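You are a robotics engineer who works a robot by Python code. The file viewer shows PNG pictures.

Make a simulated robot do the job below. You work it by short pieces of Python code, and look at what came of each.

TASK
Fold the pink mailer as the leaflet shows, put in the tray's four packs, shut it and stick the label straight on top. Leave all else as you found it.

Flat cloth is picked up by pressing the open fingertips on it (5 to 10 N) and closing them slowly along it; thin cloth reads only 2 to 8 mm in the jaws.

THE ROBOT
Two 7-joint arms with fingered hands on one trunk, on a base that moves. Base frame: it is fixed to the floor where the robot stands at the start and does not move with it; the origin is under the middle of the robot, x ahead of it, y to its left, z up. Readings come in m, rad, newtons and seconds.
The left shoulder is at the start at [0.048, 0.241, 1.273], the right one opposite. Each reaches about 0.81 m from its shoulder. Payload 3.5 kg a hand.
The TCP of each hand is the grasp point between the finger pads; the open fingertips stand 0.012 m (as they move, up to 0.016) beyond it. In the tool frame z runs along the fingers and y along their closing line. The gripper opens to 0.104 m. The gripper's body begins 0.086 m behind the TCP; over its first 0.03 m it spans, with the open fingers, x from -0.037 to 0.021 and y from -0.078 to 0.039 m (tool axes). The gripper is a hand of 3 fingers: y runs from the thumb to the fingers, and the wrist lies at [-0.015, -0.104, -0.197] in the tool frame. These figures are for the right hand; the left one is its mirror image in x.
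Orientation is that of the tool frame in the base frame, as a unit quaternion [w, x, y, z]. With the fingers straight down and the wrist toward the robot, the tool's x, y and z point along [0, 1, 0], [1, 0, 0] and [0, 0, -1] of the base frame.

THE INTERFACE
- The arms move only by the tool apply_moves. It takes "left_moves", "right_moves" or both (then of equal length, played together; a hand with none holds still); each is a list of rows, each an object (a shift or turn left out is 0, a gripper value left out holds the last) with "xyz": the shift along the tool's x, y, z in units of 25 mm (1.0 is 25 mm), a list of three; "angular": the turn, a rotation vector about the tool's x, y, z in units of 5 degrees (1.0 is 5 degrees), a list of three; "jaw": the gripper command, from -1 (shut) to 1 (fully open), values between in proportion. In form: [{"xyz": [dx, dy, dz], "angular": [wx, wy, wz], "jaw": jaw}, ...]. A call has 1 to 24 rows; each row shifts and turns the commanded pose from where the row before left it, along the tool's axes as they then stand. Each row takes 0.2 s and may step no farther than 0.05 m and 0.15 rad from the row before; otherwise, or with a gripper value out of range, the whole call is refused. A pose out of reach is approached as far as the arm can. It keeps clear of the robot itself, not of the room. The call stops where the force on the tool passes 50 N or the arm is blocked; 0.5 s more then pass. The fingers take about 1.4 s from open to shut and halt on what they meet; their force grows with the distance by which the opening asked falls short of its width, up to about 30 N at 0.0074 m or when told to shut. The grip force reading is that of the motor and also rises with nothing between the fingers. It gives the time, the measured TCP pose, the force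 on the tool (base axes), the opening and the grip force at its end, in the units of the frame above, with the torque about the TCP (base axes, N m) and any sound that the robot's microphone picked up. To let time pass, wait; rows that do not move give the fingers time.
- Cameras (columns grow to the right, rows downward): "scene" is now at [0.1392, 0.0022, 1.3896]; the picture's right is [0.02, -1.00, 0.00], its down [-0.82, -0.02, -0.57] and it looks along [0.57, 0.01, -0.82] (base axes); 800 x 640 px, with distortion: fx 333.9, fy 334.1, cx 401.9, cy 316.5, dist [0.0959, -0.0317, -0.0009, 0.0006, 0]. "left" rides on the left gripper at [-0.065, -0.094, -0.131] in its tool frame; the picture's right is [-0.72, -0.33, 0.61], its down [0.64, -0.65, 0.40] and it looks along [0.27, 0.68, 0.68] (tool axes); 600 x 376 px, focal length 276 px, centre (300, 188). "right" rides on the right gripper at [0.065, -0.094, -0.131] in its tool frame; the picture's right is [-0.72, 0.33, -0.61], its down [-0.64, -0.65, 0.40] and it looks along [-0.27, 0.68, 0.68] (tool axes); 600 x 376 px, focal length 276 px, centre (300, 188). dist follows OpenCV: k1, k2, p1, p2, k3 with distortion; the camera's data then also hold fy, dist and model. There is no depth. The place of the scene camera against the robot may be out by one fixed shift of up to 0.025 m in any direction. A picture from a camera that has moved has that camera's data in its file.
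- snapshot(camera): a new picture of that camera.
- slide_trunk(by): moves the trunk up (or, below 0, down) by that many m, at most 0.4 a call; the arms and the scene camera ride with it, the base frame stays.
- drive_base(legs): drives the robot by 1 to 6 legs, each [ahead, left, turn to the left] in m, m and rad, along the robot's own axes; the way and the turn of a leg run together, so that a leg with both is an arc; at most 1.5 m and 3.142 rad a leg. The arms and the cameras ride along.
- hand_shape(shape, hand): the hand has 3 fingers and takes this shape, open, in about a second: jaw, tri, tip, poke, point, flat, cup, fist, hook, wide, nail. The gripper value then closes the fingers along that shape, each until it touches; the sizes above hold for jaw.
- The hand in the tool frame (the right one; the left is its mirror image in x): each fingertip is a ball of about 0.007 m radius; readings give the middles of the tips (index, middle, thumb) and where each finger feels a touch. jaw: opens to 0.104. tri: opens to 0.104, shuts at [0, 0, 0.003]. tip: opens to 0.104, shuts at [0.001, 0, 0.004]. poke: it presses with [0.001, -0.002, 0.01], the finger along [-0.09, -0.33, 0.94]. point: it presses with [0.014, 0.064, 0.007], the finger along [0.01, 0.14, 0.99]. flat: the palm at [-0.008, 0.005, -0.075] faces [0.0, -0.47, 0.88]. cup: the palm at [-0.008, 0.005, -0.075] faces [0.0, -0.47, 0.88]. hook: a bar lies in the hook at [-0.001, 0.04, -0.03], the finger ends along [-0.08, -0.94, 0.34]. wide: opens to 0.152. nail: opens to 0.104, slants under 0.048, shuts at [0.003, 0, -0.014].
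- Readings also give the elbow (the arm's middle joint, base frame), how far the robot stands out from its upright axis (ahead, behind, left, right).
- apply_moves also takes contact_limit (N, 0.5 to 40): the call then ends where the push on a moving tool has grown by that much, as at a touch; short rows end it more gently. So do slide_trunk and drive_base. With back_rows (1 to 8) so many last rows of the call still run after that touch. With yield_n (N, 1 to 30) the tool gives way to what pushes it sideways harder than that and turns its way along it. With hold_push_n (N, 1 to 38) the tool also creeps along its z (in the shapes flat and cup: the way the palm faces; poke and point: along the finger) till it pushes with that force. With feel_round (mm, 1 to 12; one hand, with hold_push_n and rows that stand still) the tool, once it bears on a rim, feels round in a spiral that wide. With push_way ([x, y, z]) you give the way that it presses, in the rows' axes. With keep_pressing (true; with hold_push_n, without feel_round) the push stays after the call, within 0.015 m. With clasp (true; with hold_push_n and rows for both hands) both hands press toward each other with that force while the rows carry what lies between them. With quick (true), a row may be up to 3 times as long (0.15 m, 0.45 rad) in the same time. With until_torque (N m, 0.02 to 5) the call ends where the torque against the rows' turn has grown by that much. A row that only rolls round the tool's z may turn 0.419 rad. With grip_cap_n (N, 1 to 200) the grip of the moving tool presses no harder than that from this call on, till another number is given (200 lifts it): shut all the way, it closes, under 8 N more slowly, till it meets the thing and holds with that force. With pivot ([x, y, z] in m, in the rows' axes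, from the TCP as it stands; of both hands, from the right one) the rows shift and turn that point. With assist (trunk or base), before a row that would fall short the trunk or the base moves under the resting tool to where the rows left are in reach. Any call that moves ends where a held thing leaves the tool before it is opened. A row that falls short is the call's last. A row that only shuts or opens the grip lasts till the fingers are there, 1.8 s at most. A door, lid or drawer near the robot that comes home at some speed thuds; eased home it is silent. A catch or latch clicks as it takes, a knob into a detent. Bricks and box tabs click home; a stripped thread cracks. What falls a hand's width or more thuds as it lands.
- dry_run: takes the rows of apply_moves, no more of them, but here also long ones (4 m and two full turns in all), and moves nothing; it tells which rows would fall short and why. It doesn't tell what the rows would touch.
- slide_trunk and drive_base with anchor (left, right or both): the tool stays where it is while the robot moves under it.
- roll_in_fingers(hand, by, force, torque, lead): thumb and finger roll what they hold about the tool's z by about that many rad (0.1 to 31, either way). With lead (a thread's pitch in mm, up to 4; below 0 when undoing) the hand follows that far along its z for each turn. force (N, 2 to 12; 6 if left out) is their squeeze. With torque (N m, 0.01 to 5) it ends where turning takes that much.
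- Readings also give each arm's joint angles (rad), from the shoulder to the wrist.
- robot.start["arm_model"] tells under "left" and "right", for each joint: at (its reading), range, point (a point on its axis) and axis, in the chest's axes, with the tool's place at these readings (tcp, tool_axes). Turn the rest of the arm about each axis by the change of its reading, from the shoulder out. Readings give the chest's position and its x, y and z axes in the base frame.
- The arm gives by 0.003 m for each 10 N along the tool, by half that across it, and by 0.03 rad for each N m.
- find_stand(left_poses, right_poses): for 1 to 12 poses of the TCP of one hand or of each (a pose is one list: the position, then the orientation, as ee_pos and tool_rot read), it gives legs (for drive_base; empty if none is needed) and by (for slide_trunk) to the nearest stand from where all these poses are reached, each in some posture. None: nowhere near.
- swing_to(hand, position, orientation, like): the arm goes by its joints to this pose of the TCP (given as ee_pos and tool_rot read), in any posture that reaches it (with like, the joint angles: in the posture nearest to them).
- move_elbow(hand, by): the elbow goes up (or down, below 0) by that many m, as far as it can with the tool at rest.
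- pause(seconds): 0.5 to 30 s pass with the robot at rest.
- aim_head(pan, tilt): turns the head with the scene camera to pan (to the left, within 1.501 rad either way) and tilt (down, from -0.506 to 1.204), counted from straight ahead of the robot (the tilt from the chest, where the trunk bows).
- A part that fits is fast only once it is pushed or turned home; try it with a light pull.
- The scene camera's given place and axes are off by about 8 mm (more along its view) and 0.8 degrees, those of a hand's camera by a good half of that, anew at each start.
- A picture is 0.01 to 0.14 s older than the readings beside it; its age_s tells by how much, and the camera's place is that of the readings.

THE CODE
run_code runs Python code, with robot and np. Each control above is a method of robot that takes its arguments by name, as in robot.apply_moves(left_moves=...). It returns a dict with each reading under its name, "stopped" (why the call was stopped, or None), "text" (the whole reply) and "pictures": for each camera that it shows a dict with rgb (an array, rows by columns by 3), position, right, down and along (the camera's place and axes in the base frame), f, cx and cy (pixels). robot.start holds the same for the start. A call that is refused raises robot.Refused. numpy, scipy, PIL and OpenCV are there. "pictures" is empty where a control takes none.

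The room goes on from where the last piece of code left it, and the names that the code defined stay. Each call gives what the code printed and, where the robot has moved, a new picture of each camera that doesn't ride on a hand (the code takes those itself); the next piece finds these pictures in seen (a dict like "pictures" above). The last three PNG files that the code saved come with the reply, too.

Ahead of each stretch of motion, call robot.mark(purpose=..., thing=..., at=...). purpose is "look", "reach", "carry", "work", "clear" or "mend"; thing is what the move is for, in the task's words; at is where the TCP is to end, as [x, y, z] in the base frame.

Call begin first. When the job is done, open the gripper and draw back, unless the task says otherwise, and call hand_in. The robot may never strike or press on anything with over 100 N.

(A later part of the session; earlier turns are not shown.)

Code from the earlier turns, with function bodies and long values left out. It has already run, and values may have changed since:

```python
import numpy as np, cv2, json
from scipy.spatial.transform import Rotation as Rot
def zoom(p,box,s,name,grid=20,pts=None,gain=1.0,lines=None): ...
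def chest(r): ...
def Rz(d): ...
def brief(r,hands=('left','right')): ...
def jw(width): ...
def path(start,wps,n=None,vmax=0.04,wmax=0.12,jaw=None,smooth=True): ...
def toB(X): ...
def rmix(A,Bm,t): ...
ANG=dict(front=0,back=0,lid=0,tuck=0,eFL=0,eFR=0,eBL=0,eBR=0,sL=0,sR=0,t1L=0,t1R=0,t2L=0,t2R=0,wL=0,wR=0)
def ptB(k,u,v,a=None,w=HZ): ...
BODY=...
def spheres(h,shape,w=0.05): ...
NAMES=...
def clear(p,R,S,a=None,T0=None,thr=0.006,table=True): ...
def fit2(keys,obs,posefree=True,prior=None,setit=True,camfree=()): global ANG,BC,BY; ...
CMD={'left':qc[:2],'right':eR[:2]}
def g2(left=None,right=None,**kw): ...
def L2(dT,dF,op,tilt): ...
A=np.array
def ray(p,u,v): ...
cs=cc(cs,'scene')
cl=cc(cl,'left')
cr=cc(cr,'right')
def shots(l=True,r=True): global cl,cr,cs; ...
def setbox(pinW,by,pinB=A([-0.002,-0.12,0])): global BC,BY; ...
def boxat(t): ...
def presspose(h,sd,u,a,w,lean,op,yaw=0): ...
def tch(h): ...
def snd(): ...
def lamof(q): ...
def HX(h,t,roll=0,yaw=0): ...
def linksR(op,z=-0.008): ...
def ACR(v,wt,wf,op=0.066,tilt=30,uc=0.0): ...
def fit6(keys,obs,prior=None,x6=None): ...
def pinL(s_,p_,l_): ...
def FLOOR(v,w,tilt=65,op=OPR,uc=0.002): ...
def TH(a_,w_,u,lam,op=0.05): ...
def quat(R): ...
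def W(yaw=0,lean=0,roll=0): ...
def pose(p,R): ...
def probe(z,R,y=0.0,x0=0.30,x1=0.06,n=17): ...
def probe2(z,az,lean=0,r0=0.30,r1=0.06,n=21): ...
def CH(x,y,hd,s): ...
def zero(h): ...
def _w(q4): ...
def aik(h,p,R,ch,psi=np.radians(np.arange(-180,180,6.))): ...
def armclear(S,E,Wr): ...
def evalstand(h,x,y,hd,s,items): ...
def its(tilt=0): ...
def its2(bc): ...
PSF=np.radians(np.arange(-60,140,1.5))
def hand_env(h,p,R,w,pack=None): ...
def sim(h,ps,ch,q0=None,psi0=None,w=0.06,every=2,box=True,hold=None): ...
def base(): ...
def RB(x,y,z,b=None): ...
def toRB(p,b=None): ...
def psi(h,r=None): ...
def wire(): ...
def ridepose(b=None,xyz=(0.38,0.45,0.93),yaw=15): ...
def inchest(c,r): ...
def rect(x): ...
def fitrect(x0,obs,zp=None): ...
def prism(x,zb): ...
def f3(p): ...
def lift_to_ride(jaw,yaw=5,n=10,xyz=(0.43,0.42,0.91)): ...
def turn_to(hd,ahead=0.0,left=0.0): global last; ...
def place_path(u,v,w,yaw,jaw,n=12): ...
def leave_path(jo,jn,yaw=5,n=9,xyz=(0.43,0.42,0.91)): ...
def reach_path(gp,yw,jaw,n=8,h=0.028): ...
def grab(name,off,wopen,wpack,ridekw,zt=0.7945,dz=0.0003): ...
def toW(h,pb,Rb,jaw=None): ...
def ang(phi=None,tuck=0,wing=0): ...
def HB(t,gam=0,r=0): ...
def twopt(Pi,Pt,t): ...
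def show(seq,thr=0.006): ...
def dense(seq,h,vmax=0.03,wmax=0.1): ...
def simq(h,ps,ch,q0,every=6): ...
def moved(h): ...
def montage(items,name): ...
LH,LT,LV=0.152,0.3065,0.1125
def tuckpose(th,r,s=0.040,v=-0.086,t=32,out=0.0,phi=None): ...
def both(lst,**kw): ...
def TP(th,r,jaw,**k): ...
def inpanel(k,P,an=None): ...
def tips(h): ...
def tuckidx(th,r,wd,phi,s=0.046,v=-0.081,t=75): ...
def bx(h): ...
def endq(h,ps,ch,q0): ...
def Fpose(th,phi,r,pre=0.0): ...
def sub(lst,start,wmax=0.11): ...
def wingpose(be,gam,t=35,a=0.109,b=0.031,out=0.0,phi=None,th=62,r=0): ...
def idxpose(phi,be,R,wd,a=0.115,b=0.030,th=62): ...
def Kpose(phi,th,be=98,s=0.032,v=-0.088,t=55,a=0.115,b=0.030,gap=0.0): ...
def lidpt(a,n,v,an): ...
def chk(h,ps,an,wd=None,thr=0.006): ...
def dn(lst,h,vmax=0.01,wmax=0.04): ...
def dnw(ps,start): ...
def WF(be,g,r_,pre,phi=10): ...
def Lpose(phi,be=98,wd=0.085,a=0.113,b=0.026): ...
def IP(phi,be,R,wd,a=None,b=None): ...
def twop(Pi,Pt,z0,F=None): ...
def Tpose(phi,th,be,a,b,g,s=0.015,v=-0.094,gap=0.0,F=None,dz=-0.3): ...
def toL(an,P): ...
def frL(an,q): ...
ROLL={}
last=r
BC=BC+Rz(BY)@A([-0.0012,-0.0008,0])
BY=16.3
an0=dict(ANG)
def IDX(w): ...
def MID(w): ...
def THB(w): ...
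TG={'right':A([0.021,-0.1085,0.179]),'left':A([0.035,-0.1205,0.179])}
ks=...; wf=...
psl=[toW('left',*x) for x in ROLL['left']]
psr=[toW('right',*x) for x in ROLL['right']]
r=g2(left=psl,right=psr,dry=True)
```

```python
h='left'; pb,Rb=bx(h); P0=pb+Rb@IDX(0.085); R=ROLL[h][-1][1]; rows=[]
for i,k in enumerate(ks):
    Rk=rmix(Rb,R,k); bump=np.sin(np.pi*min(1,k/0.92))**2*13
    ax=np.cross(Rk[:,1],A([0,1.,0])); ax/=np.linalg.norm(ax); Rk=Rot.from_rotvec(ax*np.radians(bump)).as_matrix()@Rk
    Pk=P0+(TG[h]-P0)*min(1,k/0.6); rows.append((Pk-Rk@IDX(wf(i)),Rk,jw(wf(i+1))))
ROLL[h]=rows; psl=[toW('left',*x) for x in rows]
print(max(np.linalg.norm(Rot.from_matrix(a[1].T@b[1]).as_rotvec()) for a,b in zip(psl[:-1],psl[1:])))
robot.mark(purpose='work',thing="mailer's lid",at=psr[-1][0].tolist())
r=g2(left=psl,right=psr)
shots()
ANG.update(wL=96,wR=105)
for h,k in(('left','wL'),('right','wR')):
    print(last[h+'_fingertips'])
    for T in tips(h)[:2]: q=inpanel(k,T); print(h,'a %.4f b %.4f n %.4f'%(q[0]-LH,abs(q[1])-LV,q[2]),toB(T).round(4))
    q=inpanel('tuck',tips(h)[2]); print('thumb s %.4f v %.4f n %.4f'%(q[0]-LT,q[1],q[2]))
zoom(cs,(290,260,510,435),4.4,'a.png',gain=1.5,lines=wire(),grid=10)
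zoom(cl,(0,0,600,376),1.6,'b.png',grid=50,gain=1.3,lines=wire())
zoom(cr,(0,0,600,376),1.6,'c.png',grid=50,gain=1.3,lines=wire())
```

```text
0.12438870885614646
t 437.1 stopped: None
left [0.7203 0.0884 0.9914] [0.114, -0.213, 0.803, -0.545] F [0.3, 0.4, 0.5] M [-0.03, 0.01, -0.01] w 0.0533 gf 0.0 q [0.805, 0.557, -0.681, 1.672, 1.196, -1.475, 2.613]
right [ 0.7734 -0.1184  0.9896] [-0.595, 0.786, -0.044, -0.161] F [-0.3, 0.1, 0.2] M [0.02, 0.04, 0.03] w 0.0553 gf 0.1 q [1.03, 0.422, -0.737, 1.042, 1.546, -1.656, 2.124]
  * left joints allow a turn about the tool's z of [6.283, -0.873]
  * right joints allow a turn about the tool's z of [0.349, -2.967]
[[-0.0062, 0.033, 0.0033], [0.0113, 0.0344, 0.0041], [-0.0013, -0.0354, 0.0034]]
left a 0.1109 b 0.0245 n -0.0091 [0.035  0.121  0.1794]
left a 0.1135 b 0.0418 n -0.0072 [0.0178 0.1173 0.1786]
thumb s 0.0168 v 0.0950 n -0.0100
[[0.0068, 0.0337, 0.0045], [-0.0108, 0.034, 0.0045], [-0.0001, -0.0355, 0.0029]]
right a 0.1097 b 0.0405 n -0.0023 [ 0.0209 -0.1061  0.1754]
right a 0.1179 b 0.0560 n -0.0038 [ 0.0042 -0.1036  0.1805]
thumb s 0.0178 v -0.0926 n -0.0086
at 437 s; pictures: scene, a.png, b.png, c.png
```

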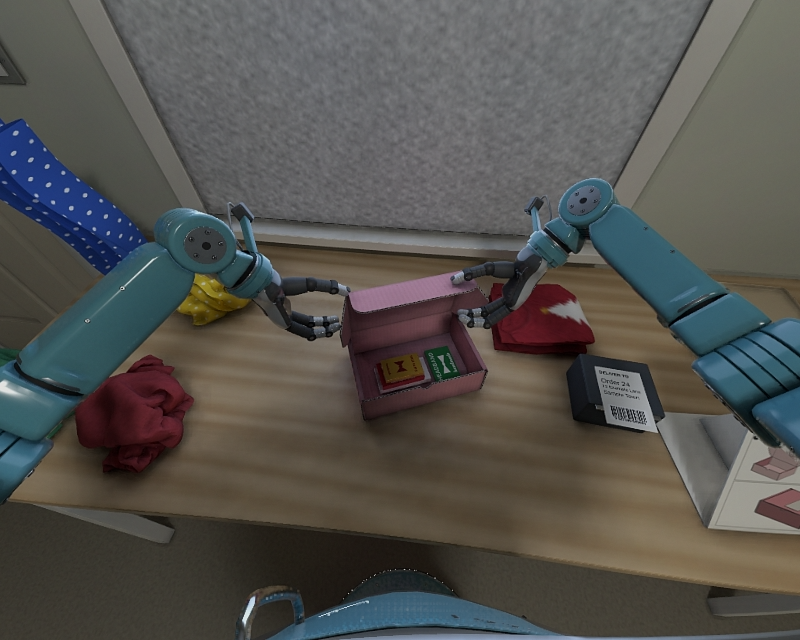

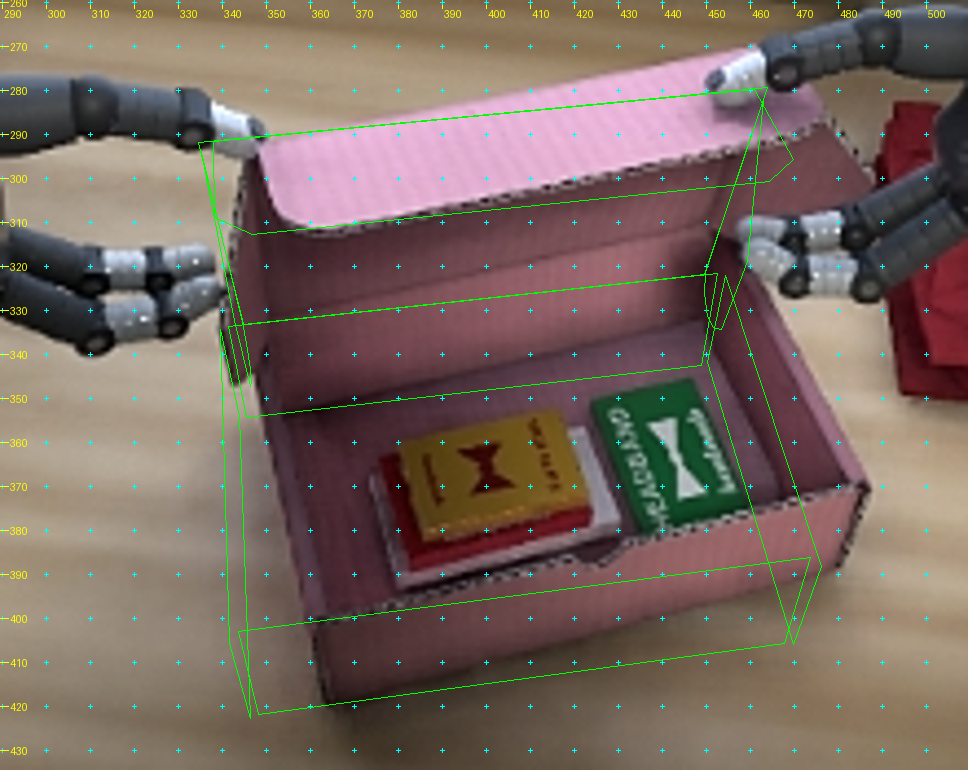

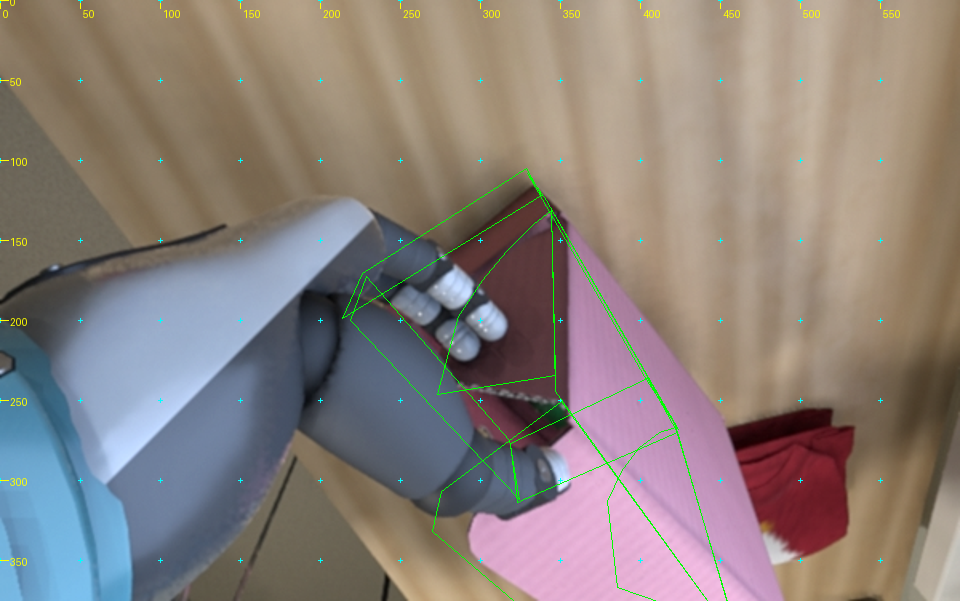

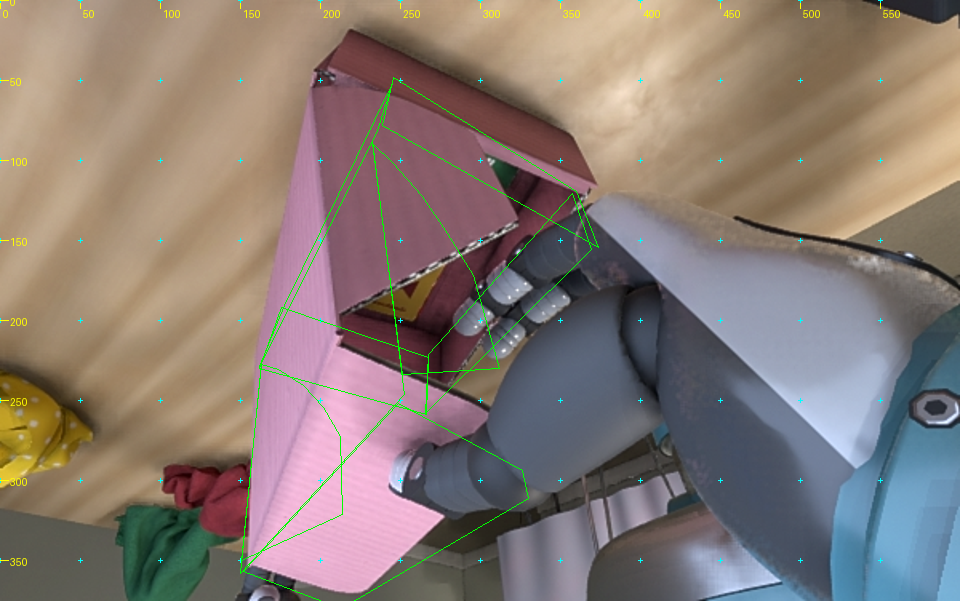

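```python
zoom(cs,(330,255,505,430),5.6,'a.png',gain=1.6,grid=10)
zoom(cl,(230,90,500,376),3.4,'b.png',grid=20,gain=1.8)
zoom(cr,(130,0,400,376),2.7,'c.png',grid=20,gain=1.4)
```

```text
at 437 s; pictures: a.png, b.png, c.png
```

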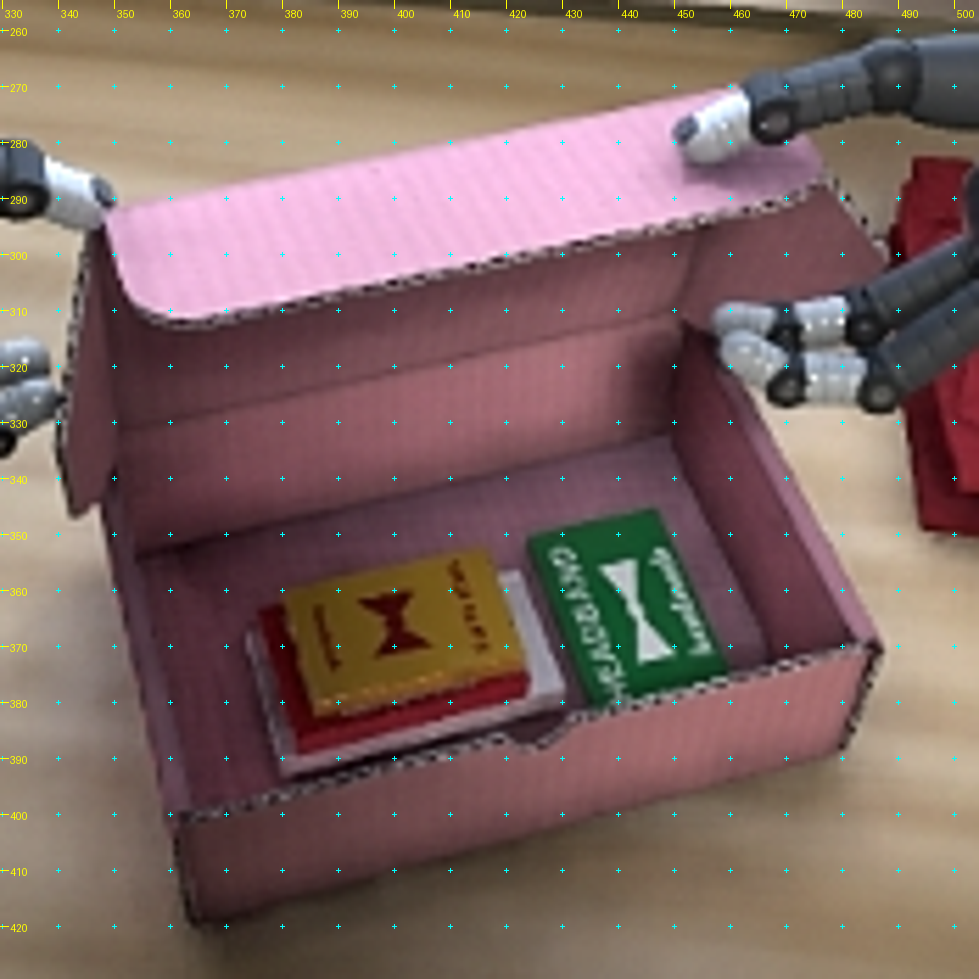

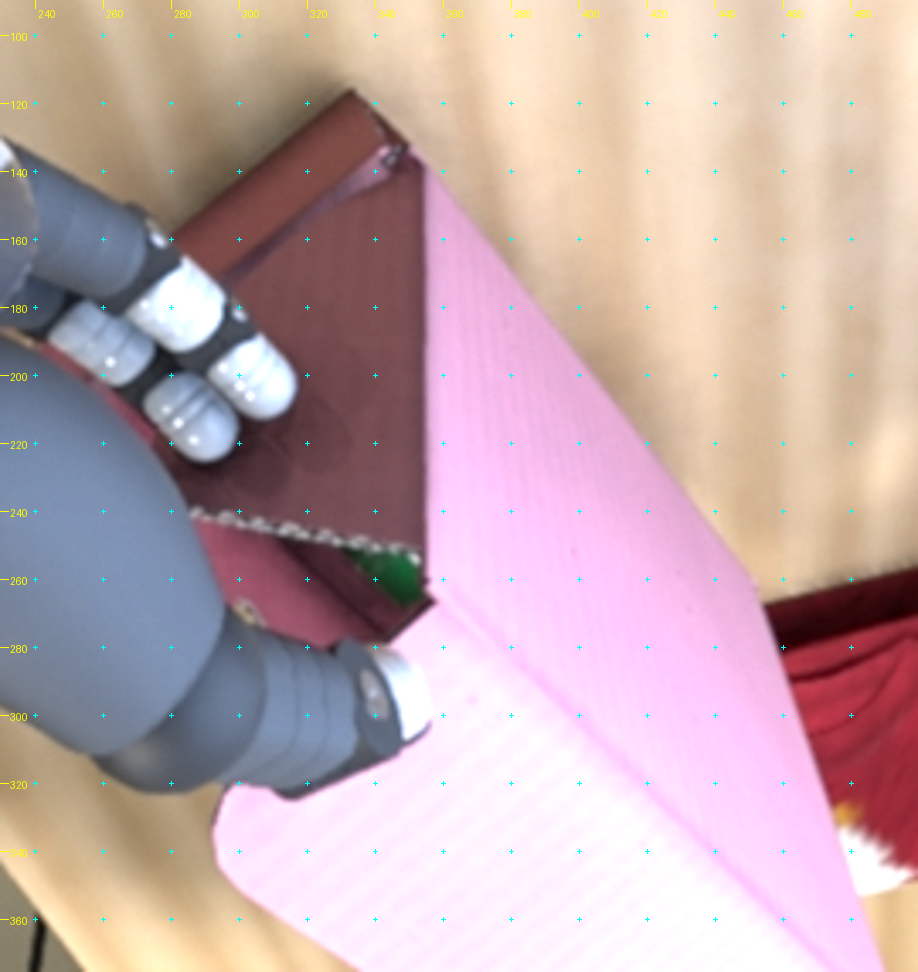

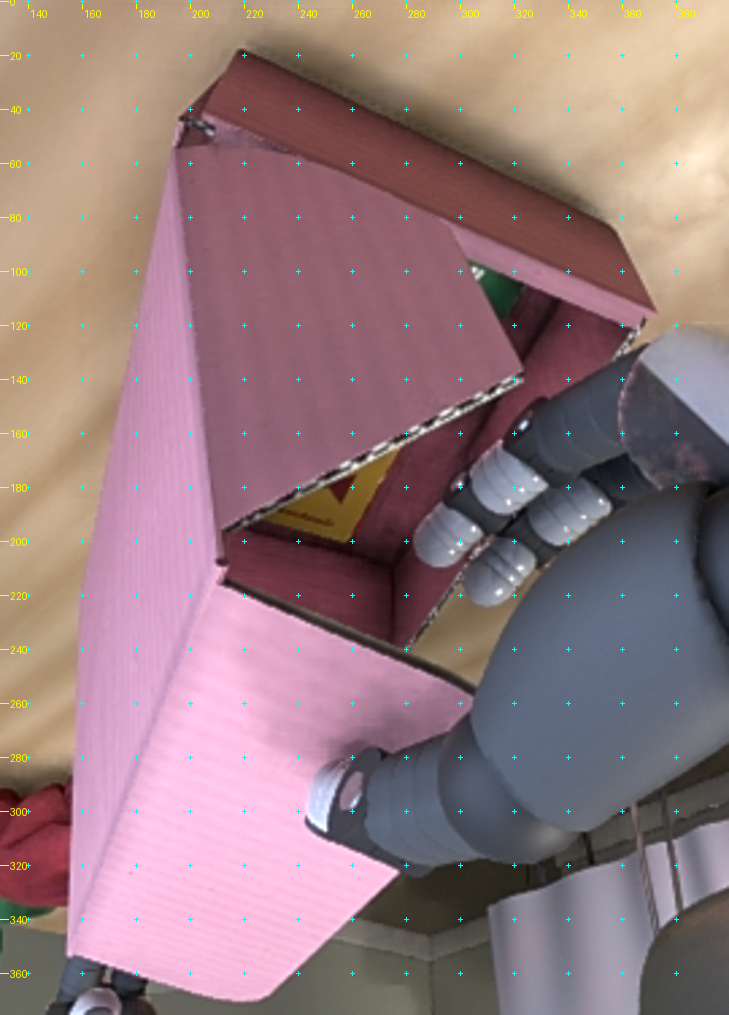

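```python
obs=[(cs,'front',-0.1525,0.1193,361.5,400.5),(cs,'front',-0.1525,-0.1193,484,370),(cs,'front',-0.0787,0.1193,365,419.5,0.0),(cs,'front',-0.0787,-0.1193,478.5,389,0.0),
(cs,'lid',0.3065,0.1125,346.5,293),(cs,'wL',0.277,0.176,340,333),(cs,'wL',0.217,0.176,343,346.5),(cs,'tuck',0.373,0.093,361,312),(cs,'wR',0.277,-0.176,487,299),
(cl,'lid',0.3065,0.1125,355,264,0.0),(cl,'lid',0.152,0.1125,354,138,0.0),(cl,'back',0.0787,0.1193,334,116,0.0),
(cr,'lid',0.3065,-0.1125,210,209,0.0),(cr,'lid',0.3065,0.1125,155,352,0.0),(cr,'lid',0.152,-0.1125,194,54,0.0),(cr,'wR',0.277,-0.176,323,138,0.0),(cr,'wR',0.217,-0.176,297,82,0.0),(cr,'front',-0.1525,-0.1193,368,118)]
ANG.update(wL=70,wR=60); BY=23
fit2(['lid','wL','wR','tuck'],obs)
for h,k in(('left','wL'),('right','wR')):
    for T in tips(h)[:2]: q=inpanel(k,T); print(h,'a %.4f b %.4f n %.4f'%(q[0]-LH,abs(q[1])-LV,q[2]),toB(T).round(4))
    q=inpanel('tuck',tips(h)[2]); print('thumb s %.4f v %.4f n %.4f'%(q[0]-LT,q[1],q[2]))
zoom(cs,(310,250,520,435),4.6,'a.png',gain=1.5,lines=wire(),grid=10)
zoom(cl,(230,90,500,376),3.2,'b.png',grid=20,gain=1.5,lines=wire())
zoom(cr,(130,0,400,376),2.6,'c.png',grid=20,gain=1.3,lines=wire())
```

```text
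{'lid': np.float64(15.3), 'wL': np.float64(69.0), 'wR': np.float64(61.9), 'tuck': np.float64(62.1)} [ 0.7445 -0.0436  0.78  ] 24.36 res [ 1.8 -1.2  0.6 -2.2  1.5 -0.6  0.1 -0.6 -1.2 -0.1 -0.1  1.4 -0.3  1.5  3.  -0.5  3.2  0.7  1.6 -0.7 -0.7  0.1  2.3 -0.5 -1.1  2.1  1.9  0.4  1.4
  1.2  1.6  0.6 -0.8  0.1 -2.3  0.5]
left a 0.1116 b 0.0279 n -0.0167 [0.0364 0.14   0.1794]
left a 0.1150 b 0.0435 n -0.0094 [0.0189 0.1387 0.1786]
thumb s 0.0131 v 0.1138 n -0.0124
right a 0.1184 b 0.0433 n 0.0586 [-0.0094 -0.0829  0.1754]
right a 0.1271 b 0.0538 n 0.0698 [-0.0256 -0.0781  0.1805]
thumb s 0.0395 v -0.0718 n -0.0044
at 437 s; pictures: a.png, b.png, c.png
```

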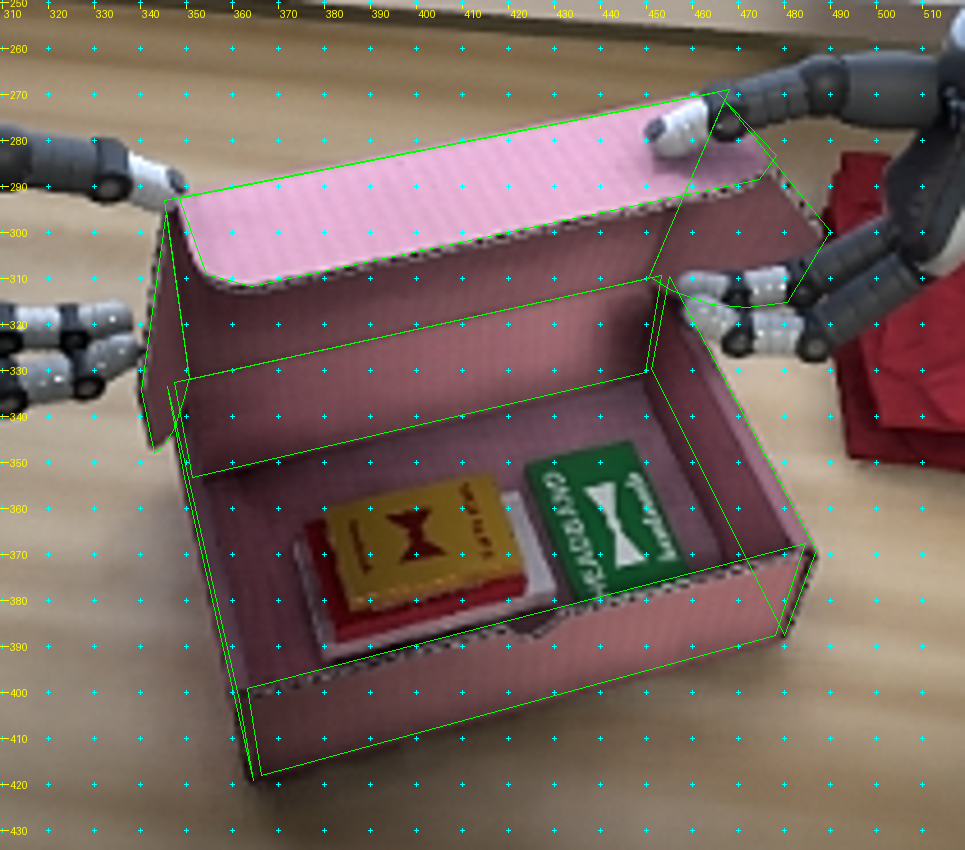

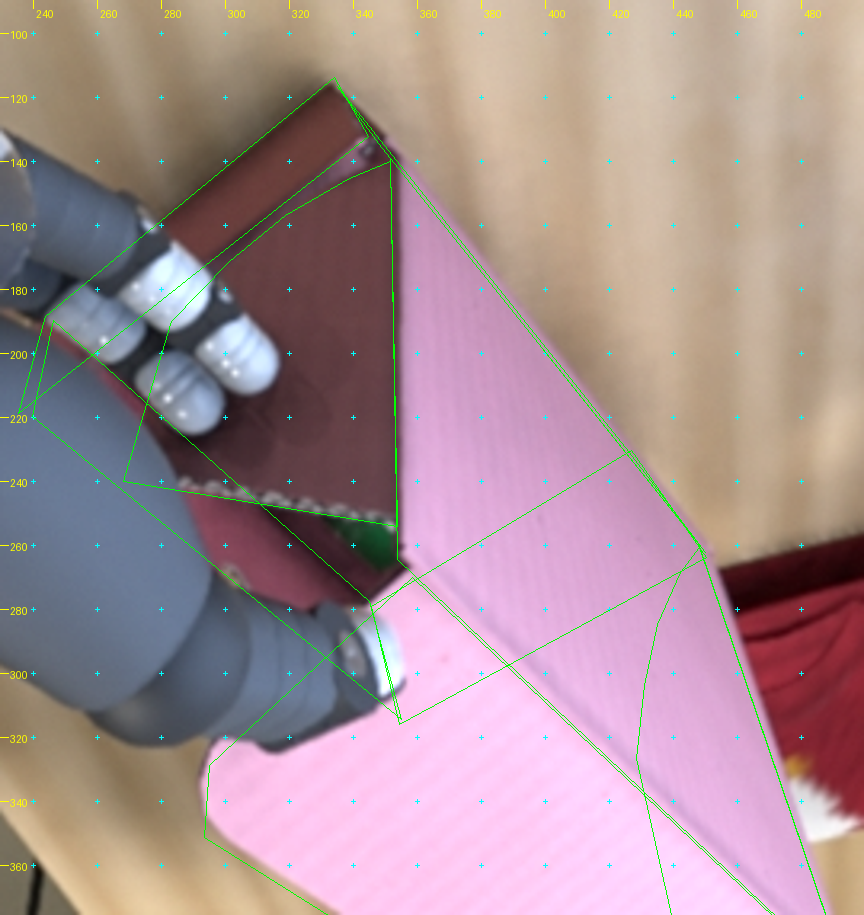

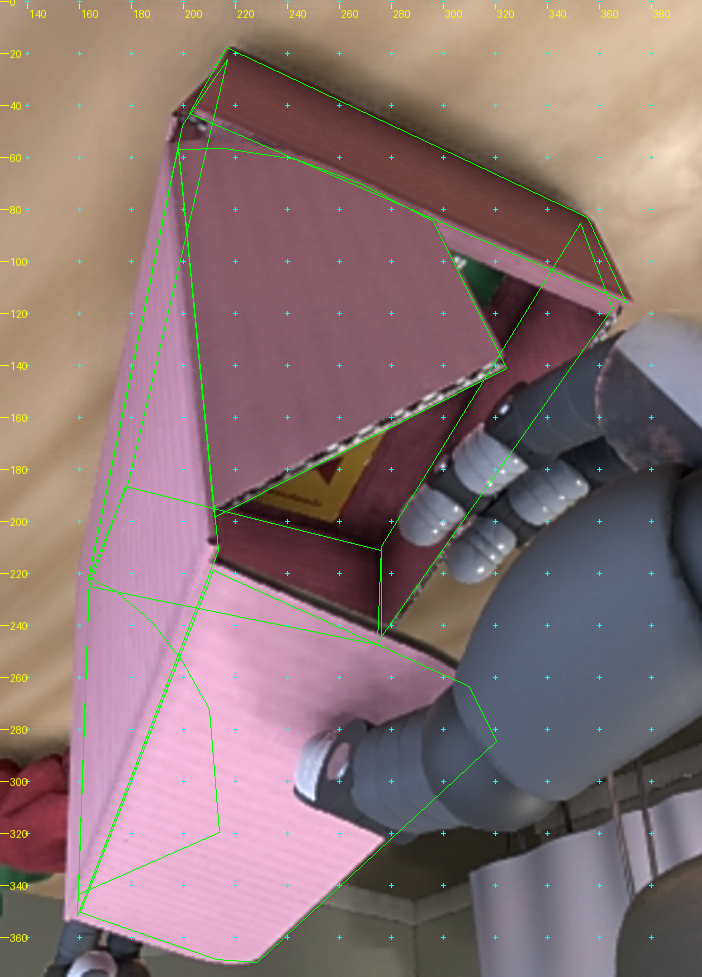

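```python
BCg,BYg=BC.copy(),BY
def WP(be,gam,t,phi,a=0.114,b=0.043,out=0.0,r=0): return wingpose(be,gam,t=t,a=a,b=b,out=out,phi=phi,th=62,r=r)
key=[('pre',65,60,28,13,0.05),('grasp',65,60,28,13,0),('fold',97,63,25,13,0),('f25',97,65,18,25,0),('f40',97,67,9,40,0),('f50',97,68,3,50,0),('f56',97,68,0,56,0),('out',92,68,0,56,0.03),('out2',92,62,0,56,0.08)]
sq=[]
for nm,be,g,t,f,o in key:
    p,R,an=WP(be,g,t,f,out=o); sq.append((nm,p,R,0.003 if o==0 else 0.025,an))
show(sq,thr=0.012)
print(NAMES, np.round(BODY,3))
BC=A([0.7215,-0.018,0.78]); BY=9.4
for h in('left','right'):
    for ps0 in (55,25):
        Q,E,Wr,S,d=aik(h,*toW(h,*sq[2][1:3])[:2],chest(last),PSF)
        ok=(Q[:,5]<0)&(np.abs(Q[:,4])<2); Qk=Q[ok]; k=np.abs(np.degrees(Qk[:,7])-ps0).argmin()
        print(h,ps0); simq(h,dn([x[1:3] for x in sq[2:]],h),chest(last),Qk[k,:7],8)
BC,BY=BCg.copy(),BYg
```

```text
pre       [-0.023 -0.155  0.203] w0.025  | cam-cam 184
grasp     [ 0.015 -0.133  0.179] w0.003 wR:m0_[0] | cam-cam 139
fold      [ 0.011 -0.109  0.178] w0.003 wR:i0_[-2] | cam-cam 85
f25       [-0.009 -0.109  0.162] w0.003 wR:i0_[-2] | cam-cam 87
f40       [-0.028 -0.109  0.136] w0.003 wR:i0_[-1] | wrist-wrist 81
f50       [-0.037 -0.109  0.116] w0.003 wR:i0_[-1] | wrist-wrist 73
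f56       [-0.041 -0.109  0.104] w0.003 wR:i0_[-1] sR:m2_[11] t1R:m1_[9] t2R:m0+[12] | wrist-wrist 73
out       [-0.069 -0.124  0.103] w0.025 wR:t0+[12] | wrist-wrist 103
out2      [-0.111 -0.151  0.103] w0.025  | wrist-wrist 203
['i0', 'i1', 'i2', 'i3', 'i4', 'i5', 'i6', 'i7', 'i8', 'i9', 'm0', 'm1', 'm2', 'm3', 'm4', 'm5', 'm6', 'm7', 'm8', 'm9', 't0', 't1', 't2', 't3', 't4', 't5', 't6', 't7', 't8', 't9', 'knuck', 'palm1', 'palm2', 'flange', 'neck', 'wrist', 'cam', 'brk'] [[-0.004  0.02  -0.09   0.021]
 [-0.008  0.    -0.105  0.025]
 [-0.012 -0.025 -0.12   0.026]
 [-0.015 -0.055 -0.14   0.035]
 [-0.015 -0.08  -0.168  0.036]
 [-0.015 -0.104 -0.197  0.05 ]
 [ 0.068 -0.102 -0.139  0.02 ]
 [ 0.035 -0.08  -0.142  0.008]]
left 55
0 [0.01 0.11 0.18] d0.38 psi56 [ 0.61  0.49 -1.26  1.93 -0.57 -1.51  2.79] j0.00 el [0.36 0.29 1.04] arm540 
8 [-0.02  0.11  0.14] d0.42 psi16 [ 0.05  0.22 -0.79  1.75 -1.27 -1.06  2.95] j0.18 el [0.24 0.2  0.97] arm529 
9 [-0.03  0.11  0.14] d0.42 psi-34 [-0.26 -0.34 -0.19  1.71  1.18  0.38 -0.04] j2.98 el [0.19 0.03 1.  ] arm527 
16 [-0.05  0.12  0.1 ] d0.47 psi-18 [-0.21 -0.1  -0.39  1.49  1.01  0.73  0.46] j0.02 el [0.19 0.1  0.98] arm528 
24 [-0.11  0.15  0.1 ] d0.43 psi-9 [-0.38  0.1  -0.41  1.68  1.01  0.68  0.57] j0.03 el [0.13 0.15 0.99] arm591 
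min clearance 0.385
left 25
0 [0.01 0.11 0.18] d0.38 psi25 [ 0.23  0.27 -0.79  1.93 -0.78 -1.23  2.44] j0.00 el [0.29 0.22 0.98] arm540 
8 [-0.02  0.11  0.14] d0.42 psi16 [ 0.05  0.22 -0.79  1.75 -1.27 -1.06  2.95] j0.13 el [0.24 0.2  0.97] arm529 
9 [-0.03  0.11  0.14] d0.42 psi-34 [-0.26 -0.34 -0.19  1.71  1.18  0.38 -0.04] j2.98 el [0.19 0.03 1.  ] arm527 
16 [-0.05  0.12  0.1 ] d0.47 psi-18 [-0.21 -0.1  -0.39  1.49  1.01  0.73  0.46] j0.02 el [0.19 0.1  0.98] arm528 
24 [-0.11  0.15  0.1 ] d0.43 psi-9 [-0.38  0.1  -0.41  1.68  1.01  0.68  0.57] j0.03 el [0.13 0.15 0.99] arm591 
min clearance 0.385
right 55
0 [ 0.01 -0.11  0.18] d0.38 psi56 [ 0.6   0.5  -1.24  1.94 -0.57 -1.5   2.79] j0.00 el [ 0.48 -0.42  1.04] arm144 
8 [-0.02 -0.11  0.14] d0.42 psi16 [ 0.04  0.23 -0.77  1.76 -1.27 -1.04  2.95] j0.18 el [ 0.33 -0.37  0.97] arm257 
9 [-0.03 -0.11  0.14] d0.42 psi-34 [-0.26 -0.34 -0.18  1.72  1.18  0.36 -0.03] j2.98 el [ 0.23 -0.23  1.  ] arm348 
16 [-0.05 -0.12  0.1 ] d0.46 psi-16 [-0.21 -0.08 -0.39  1.5   1.02  0.72  0.46] j0.02 el [ 0.25 -0.3   0.98] arm324 
24 [-0.11 -0.15  0.1 ] d0.43 psi-7 [-0.38  0.11 -0.4   1.68  1.01  0.67  0.58] j0.03 el [ 0.21 -0.36  0.99] arm293 
min clearance 0.108
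right 25
0 [ 0.01 -0.11  0.18] d0.38 psi25 [ 0.22  0.28 -0.77  1.94 -0.77 -1.22  2.43] j0.00 el [ 0.39 -0.38  0.98] arm215 
8 [-0.02 -0.11  0.14] d0.42 psi16 [ 0.04  0.23 -0.77  1.76 -1.27 -1.04  2.95] j0.13 el [ 0.33 -0.37  0.97] arm257 
9 [-0.03 -0.11  0.14] d0.42 psi-34 [-0.26 -0.34 -0.18  1.72  1.18  0.36 -0.03] j2.98 el [ 0.23 -0.23  1.  ] arm348 
16 [-0.05 -0.12  0.1 ] d0.46 psi-16 [-0.21 -0.08 -0.39  1.5   1.02  0.72  0.46] j0.02 el [ 0.25 -0.3   0.98] arm324 
24 [-0.11 -0.15  0.1 ] d0.43 psi-7 [-0.38  0.11 -0.4   1.68  1.01  0.67  0.58] j0.03 el [ 0.21 -0.36  0.99] arm293 
min clearance 0.108
at 437 s; pictures: none, as the robot has not moved
```

```python
print(base())
BC=A([0.7215,-0.018,0.78]); BY=9.4
for f in(46,50,55):
    for t in(10,18,26):
        for g in(56,62):
            p,R,an=WP(97,g,t,f,a=0.110,b=0.045); w=toW('left',p,R)
            s='f%d t%d g%d '%(f,t,g)
            for sl in(0,-0.08,-0.16):
                Q,E,Wr,S,d=aik('left',w[0],w[1],CH(0.2277,-0.0995,9.4,sl),PSF)
                ok=(Q[:,5]<-0.1)&(np.abs(Q[:,4])<2.2)&(Q[:,6]<2.85)&(Q[:,6]>0) if Q is not None and len(Q) else []
                s+='| %s '%(('psi %.0f..%.0f q7 %.2f'%(np.degrees(Q[ok,7]).min(),np.degrees(Q[ok,7]).max(),Q[ok,6].min())) if np.any(ok) else 'none')
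            print(s,clear(w[0],w[1],spheres('left','jaw',0.003),an,thr=0.012))
BC,BY=BCg.copy(),BYg
```

```text
(0.2277, -0.0992, np.float64(9.396507840145501))
f46 t10 g56 | none | psi -32..36 q7 1.61 | psi -29..61 q7 1.50  wL:i0_[-3]
f46 t10 g62 | none | psi -33..33 q7 2.26 | psi -30..60 q7 1.83  wL:i0_[-2]
f46 t18 g56 | psi -33..33 q7 1.75 | psi -30..56 q7 1.51 | psi -27..72 q7 1.41  wL:i0_[-3]
f46 t18 g62 | psi -34..27 q7 2.37 | psi -32..52 q7 1.88 | psi -27..69 q7 1.66  wL:i0_[-2]
f46 t26 g56 | psi -32..52 q7 1.57 | psi -29..67 q7 1.43 | none  tuck:t6+[9] wL:i0_[-3]
f46 t26 g62 | psi -32..48 q7 1.97 | psi -29..65 q7 1.70 | psi -24..60 q7 1.53  tuck:t7+[5] wL:i0_[-3]
f50 t10 g56 | none | psi -32..33 q7 1.68 | psi -30..60 q7 1.48  wL:i0_[-3]
f50 t10 g62 | none | psi -33..29 q7 2.35 | psi -30..59 q7 1.89  wL:i0_[-2]
f50 t18 g56 | psi -33..29 q7 1.86 | psi -32..54 q7 1.49 | psi -29..70 q7 1.40  wL:i0_[-3]
f50 t18 g62 | psi -34..22 q7 2.47 | psi -32..51 q7 1.93 | psi -29..69 q7 1.67  tuck:t6+[9] wL:i0_[-2]
f50 t26 g56 | psi -32..51 q7 1.61 | psi -29..66 q7 1.45 | psi -25..77 q7 1.34  tuck:t6+[4] wL:i0_[-3]
f50 t26 g62 | psi -33..47 q7 2.00 | psi -30..63 q7 1.71 | psi -25..61 q7 1.54  tuck:t7+[1] wL:i0_[-3]
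f55 t10 g56 | none | psi -33..29 q7 1.66 | psi -30..57 q7 1.52  wL:i0_[-2] sL:m1+[10] t1L:m0_[8] t2L:m0+[10]
f55 t10 g62 | none | psi -34..24 q7 2.46 | psi -32..56 q7 1.92  tuck:t6+[11] wL:i0_[-2] sL:m1+[10] t1L:m0_[8] t2L:m0+[10]
f55 t18 g56 | psi -34..24 q7 1.94 | psi -32..51 q7 1.53 | psi -29..69 q7 1.43  tuck:t6+[7] wL:i0_[-3] sL:m1+[11] t1L:m0_[8] t2L:m0+[10]
f55 t18 g62 | psi -34..16 q7 2.60 | psi -33..48 q7 1.96 | psi -30..66 q7 1.69  tuck:t6+[3] wL:i0_[-2] sL:m1+[11] t1L:m0_[8] t2L:m0+[10]
f55 t26 g56 | psi -33..48 q7 1.62 | psi -30..65 q7 1.45 | psi -25..77 q7 1.37  tuck:t6+[-1] wL:i0_[-3] sL:m0+[12] t1L:m0_[9] t2L:m0+[11]
f55 t26 g62 | psi -33..43 q7 2.07 | psi -30..61 q7 1.76 | psi -27..65 q7 1.55  tuck:t6+[-4] wL:i0_[-3] sL:m0+[12] t1L:m0_[9] t2L:m0+[11]
at 437 s; pictures: none, as the robot has not moved
```

```python
an0=dict(ANG); PHI0=ANG['lid']+ANG['back']-90; print(PHI0)
PS={}; GR={}
for h,be in(('left',69),('right',62)):
    pb,Rb=bx(h); print(h,pb.round(3),Rb.T.round(2).tolist())
    Rg=HB(27,57); pg,_,_=WP(be,57,27,PHI0,a=0.110,b=0.044); pp=pg-Rg[:,2]*0.045; GR[h]=(pg,Rg,pp)
    if h=='left': wps=[(pb-Rb[:,2]*0.022+A([-0.004,0,0.003]),rmix(Rb,Rg,0.08),0),(A([-0.005,-0.178,0.215]),rmix(Rb,Rg,0.5),0),(pp,Rg,0)]
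    else: wps=[(pb-Rb[:,2]*0.03+A([-0.014,0,0.005]),rmix(Rb,Rg,0.03),0),(A([-0.035,-0.148,0.213]),rmix(Rb,Rg,0.25),0),(A([-0.035,-0.172,0.205]),rmix(Rb,Rg,0.65),0),(pp,Rg,0)]
    ps=path(CMD[h],[toW(h,*x) for x in wps],n=16,jaw=jw(0.054))
    for i in range(9,16): ps[i][2]=jw(0.036)
    PS[h]=ps; chk(h,ps,an0,thr=0.009)
    print('max step',max(np.linalg.norm(Rot.from_matrix(a[1].T@b[1]).as_rotvec()) for a,b in zip(ps[:-1],ps[1:])), 'pp',pp.round(3))
    q=simq(h,dnw(ps+[toW(h,pg,Rg)],CMD[h]),chest(last),last[h+'_joint angles'],12); GR[h]+=(q,)
BC=A([0.7215,-0.018,0.78]); BY=9.4
for h in('left','right'):
    l=[WP(97,57,27,13,a=0.110,b=0.044),WP(97,57,25,30,a=0.110,b=0.044),WP(97,57,23,50,a=0.110,b=0.044),WP(92,55,23,50,a=0.110,b=0.044,out=0.06)]
    ps=dnw([toW(h,*x[:2]) for x in l],PS[h][-1]); print(h); simq(h,ps,chest(last),GR[h][3],8)
BC,BY=BCg.copy(),BYg
```

```text
13.400392374734452
left [ 0.033 -0.13   0.211] [[1.0, -0.06, -0.05], [-0.07, -0.38, -0.92], [0.03, 0.92, -0.38]]
max step 0.09638231987853635 pp [-0.02  -0.152  0.195]
0 [0.03 0.13 0.21] d0.43 psi49 [ 0.81  0.58 -0.69  1.71  1.19 -1.48  2.63] j0.04 el [0.4  0.33 1.09] arm691 
12 [0.01 0.16 0.22] d0.35 psi49 [ 0.69  0.62 -0.68  2.05  0.78 -1.6   2.74] j0.04 el [0.37 0.33 1.08] arm661 
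24 [-0.01  0.18  0.21] d0.30 psi49 [ 0.59  0.59 -0.83  2.25  0.26 -1.73  2.76] j0.05 el [0.36 0.32 1.05] arm615 
36 [-0.01  0.16  0.2 ] d0.32 psi49 [ 0.58  0.49 -1.13  2.2  -0.29 -1.81  2.75] j0.04 el [0.36 0.29 1.03] arm554 
48 [-0.    0.14  0.18] d0.37 psi49 [ 0.59  0.38 -1.28  1.95 -0.62 -1.77  2.77] j0.04 el [0.37 0.26 1.02] arm506 
50 [0.01 0.13 0.17] d0.39 psi49 [ 0.6   0.35 -1.27  1.88 -0.61 -1.72  2.78] j0.04 el [0.37 0.25 1.02] arm498 
min clearance 0.38
right [-0.004 -0.082  0.212] [[0.91, -0.28, -0.3], [-0.35, -0.15, -0.92], [0.21, 0.95, -0.24]]
right 0 [-0.015 -0.098  0.219] tuck:t0_[3]
right 1 [-0.027 -0.117  0.222] tuck:t0_[7]
max step 0.11961412712380938 pp [-0.018 -0.157  0.195]
0 [-0.01 -0.09  0.22] d0.52 psi48 [ 1.01  0.46 -0.71  1.1   1.54 -1.67  2.14] j0.06 el [ 0.57 -0.4   1.12] arm116 
12 [-0.03 -0.15  0.21] d0.46 psi48 [ 0.8   0.65 -0.55  1.54  1.28 -1.56  2.07] j0.03 el [ 0.52 -0.46  1.1 ] arm95 
24 [-0.04 -0.16  0.21] d0.39 psi48 [ 0.56  0.7  -0.45  1.86  0.89 -1.34  1.99] j0.04 el [ 0.48 -0.49  1.07] arm111 
36 [-0.03 -0.17  0.2 ] d0.36 psi48 [ 0.33  0.69 -0.45  2.01  0.37 -1.01  1.97] j0.05 el [ 0.43 -0.49  1.05] arm138 
48 [ 0.   -0.14  0.18] d0.39 psi38 [ 0.23  0.49 -0.46  1.89 -0.11 -0.71  1.94] j0.03 el [ 0.4  -0.44  1.01] arm162 
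50 [ 0.02 -0.14  0.17] d0.40 psi34 [ 0.26  0.43 -0.47  1.82 -0.14 -0.69  1.92] j0.03 el [ 0.41 -0.43  1.  ] arm167 
min clearance 0.095
left
0 [-0.03  0.11  0.19] d0.35 psi49 [ 0.56  0.44 -1.28  2.05 -0.63 -1.77  2.73] j0.18 el [0.36 0.27 1.02] arm524 
8 [-0.    0.11  0.16] d0.37 psi59 [ 0.58  0.56 -1.28  1.96 -0.57 -1.39  2.8 ] j0.03 el [0.35 0.31 1.04] arm561 
16 [-0.04  0.11  0.12] d0.39 psi54 [ 0.41  0.57 -1.28  1.89 -0.8  -1.31  2.94] j0.04 el [0.31 0.3  1.02] arm569 
22 [-0.08  0.14  0.14] d0.34 psi59 [ 0.33  0.73 -1.28  2.09 -0.83 -1.33  2.94] j0.03 el [0.27 0.34 1.04] arm612 
min clearance 0.412
right
0 [ 0.04 -0.18  0.19] d0.36 psi36 [ 0.15  0.49 -0.41  1.99 -0.13 -0.76  1.93] j0.17 el [ 0.38 -0.45  1.  ] arm172 
8 [ 0.01 -0.11  0.17] d0.37 psi12 [ 0.07  0.15 -0.54  1.97 -0.69 -0.98  2.12] j0.07 el [ 0.34 -0.35  0.97] arm257 
16 [-0.03 -0.11  0.12] d0.39 psi12 [-0.07  0.21 -0.6   1.89 -0.96 -0.83  2.46] j0.05 el [ 0.3  -0.38  0.97] arm268 
24 [-0.08 -0.14  0.14] d0.34 psi22 [-0.2   0.43 -0.61  2.1  -0.93 -0.86  2.53] j0.03 el [ 0.28 -0.44  1.  ] arm259 
min clearance 0.13
at 437 s; pictures: none, as the robot has not moved
```

```python
robot.mark(purpose='mend',thing="mailer's lid wings",at=PS['right'][-1][0].tolist())
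r=g2(left=PS['left'],right=PS['right'])
shots()
zoom(cs,(310,250,520,435),4.6,'a.png',gain=1.5,lines=wire(),grid=10)
zoom(cl,(100,100,600,376),1.9,'b.png',grid=20,gain=1.3,lines=wire())
zoom(cr,(0,100,500,376),1.9,'c.png',grid=20,gain=1.3,lines=wire())
```

```text
t 441.5 stopped: None
left [0.6622 0.0862 0.9756] [0.523, 0.067, 0.849, -0.04] F [0.3, -0.5, 0.0] M [-0.02, -0.01, 0.01] w 0.036 gf 0.1 q [0.323, 0.328, -1.044, 2.061, -0.817, -1.651, 2.548]
right [ 0.7935 -0.1931  0.9733] [-0.252, 0.749, 0.409, 0.457] F [-0.3, 0.0, 0.3] M [0.01, 0.0, 0.02] w 0.0351 gf 0.2 q [0.346, 0.757, -0.709, 1.962, -0.201, -0.756, 2.323]
  * left joints allow a turn about the tool's z of [3.665, -1.222]
  * right joints allow a turn about the tool's z of [2.269, -5.585]
at 442 s; pictures: scene, a.png, b.png, c.png
```

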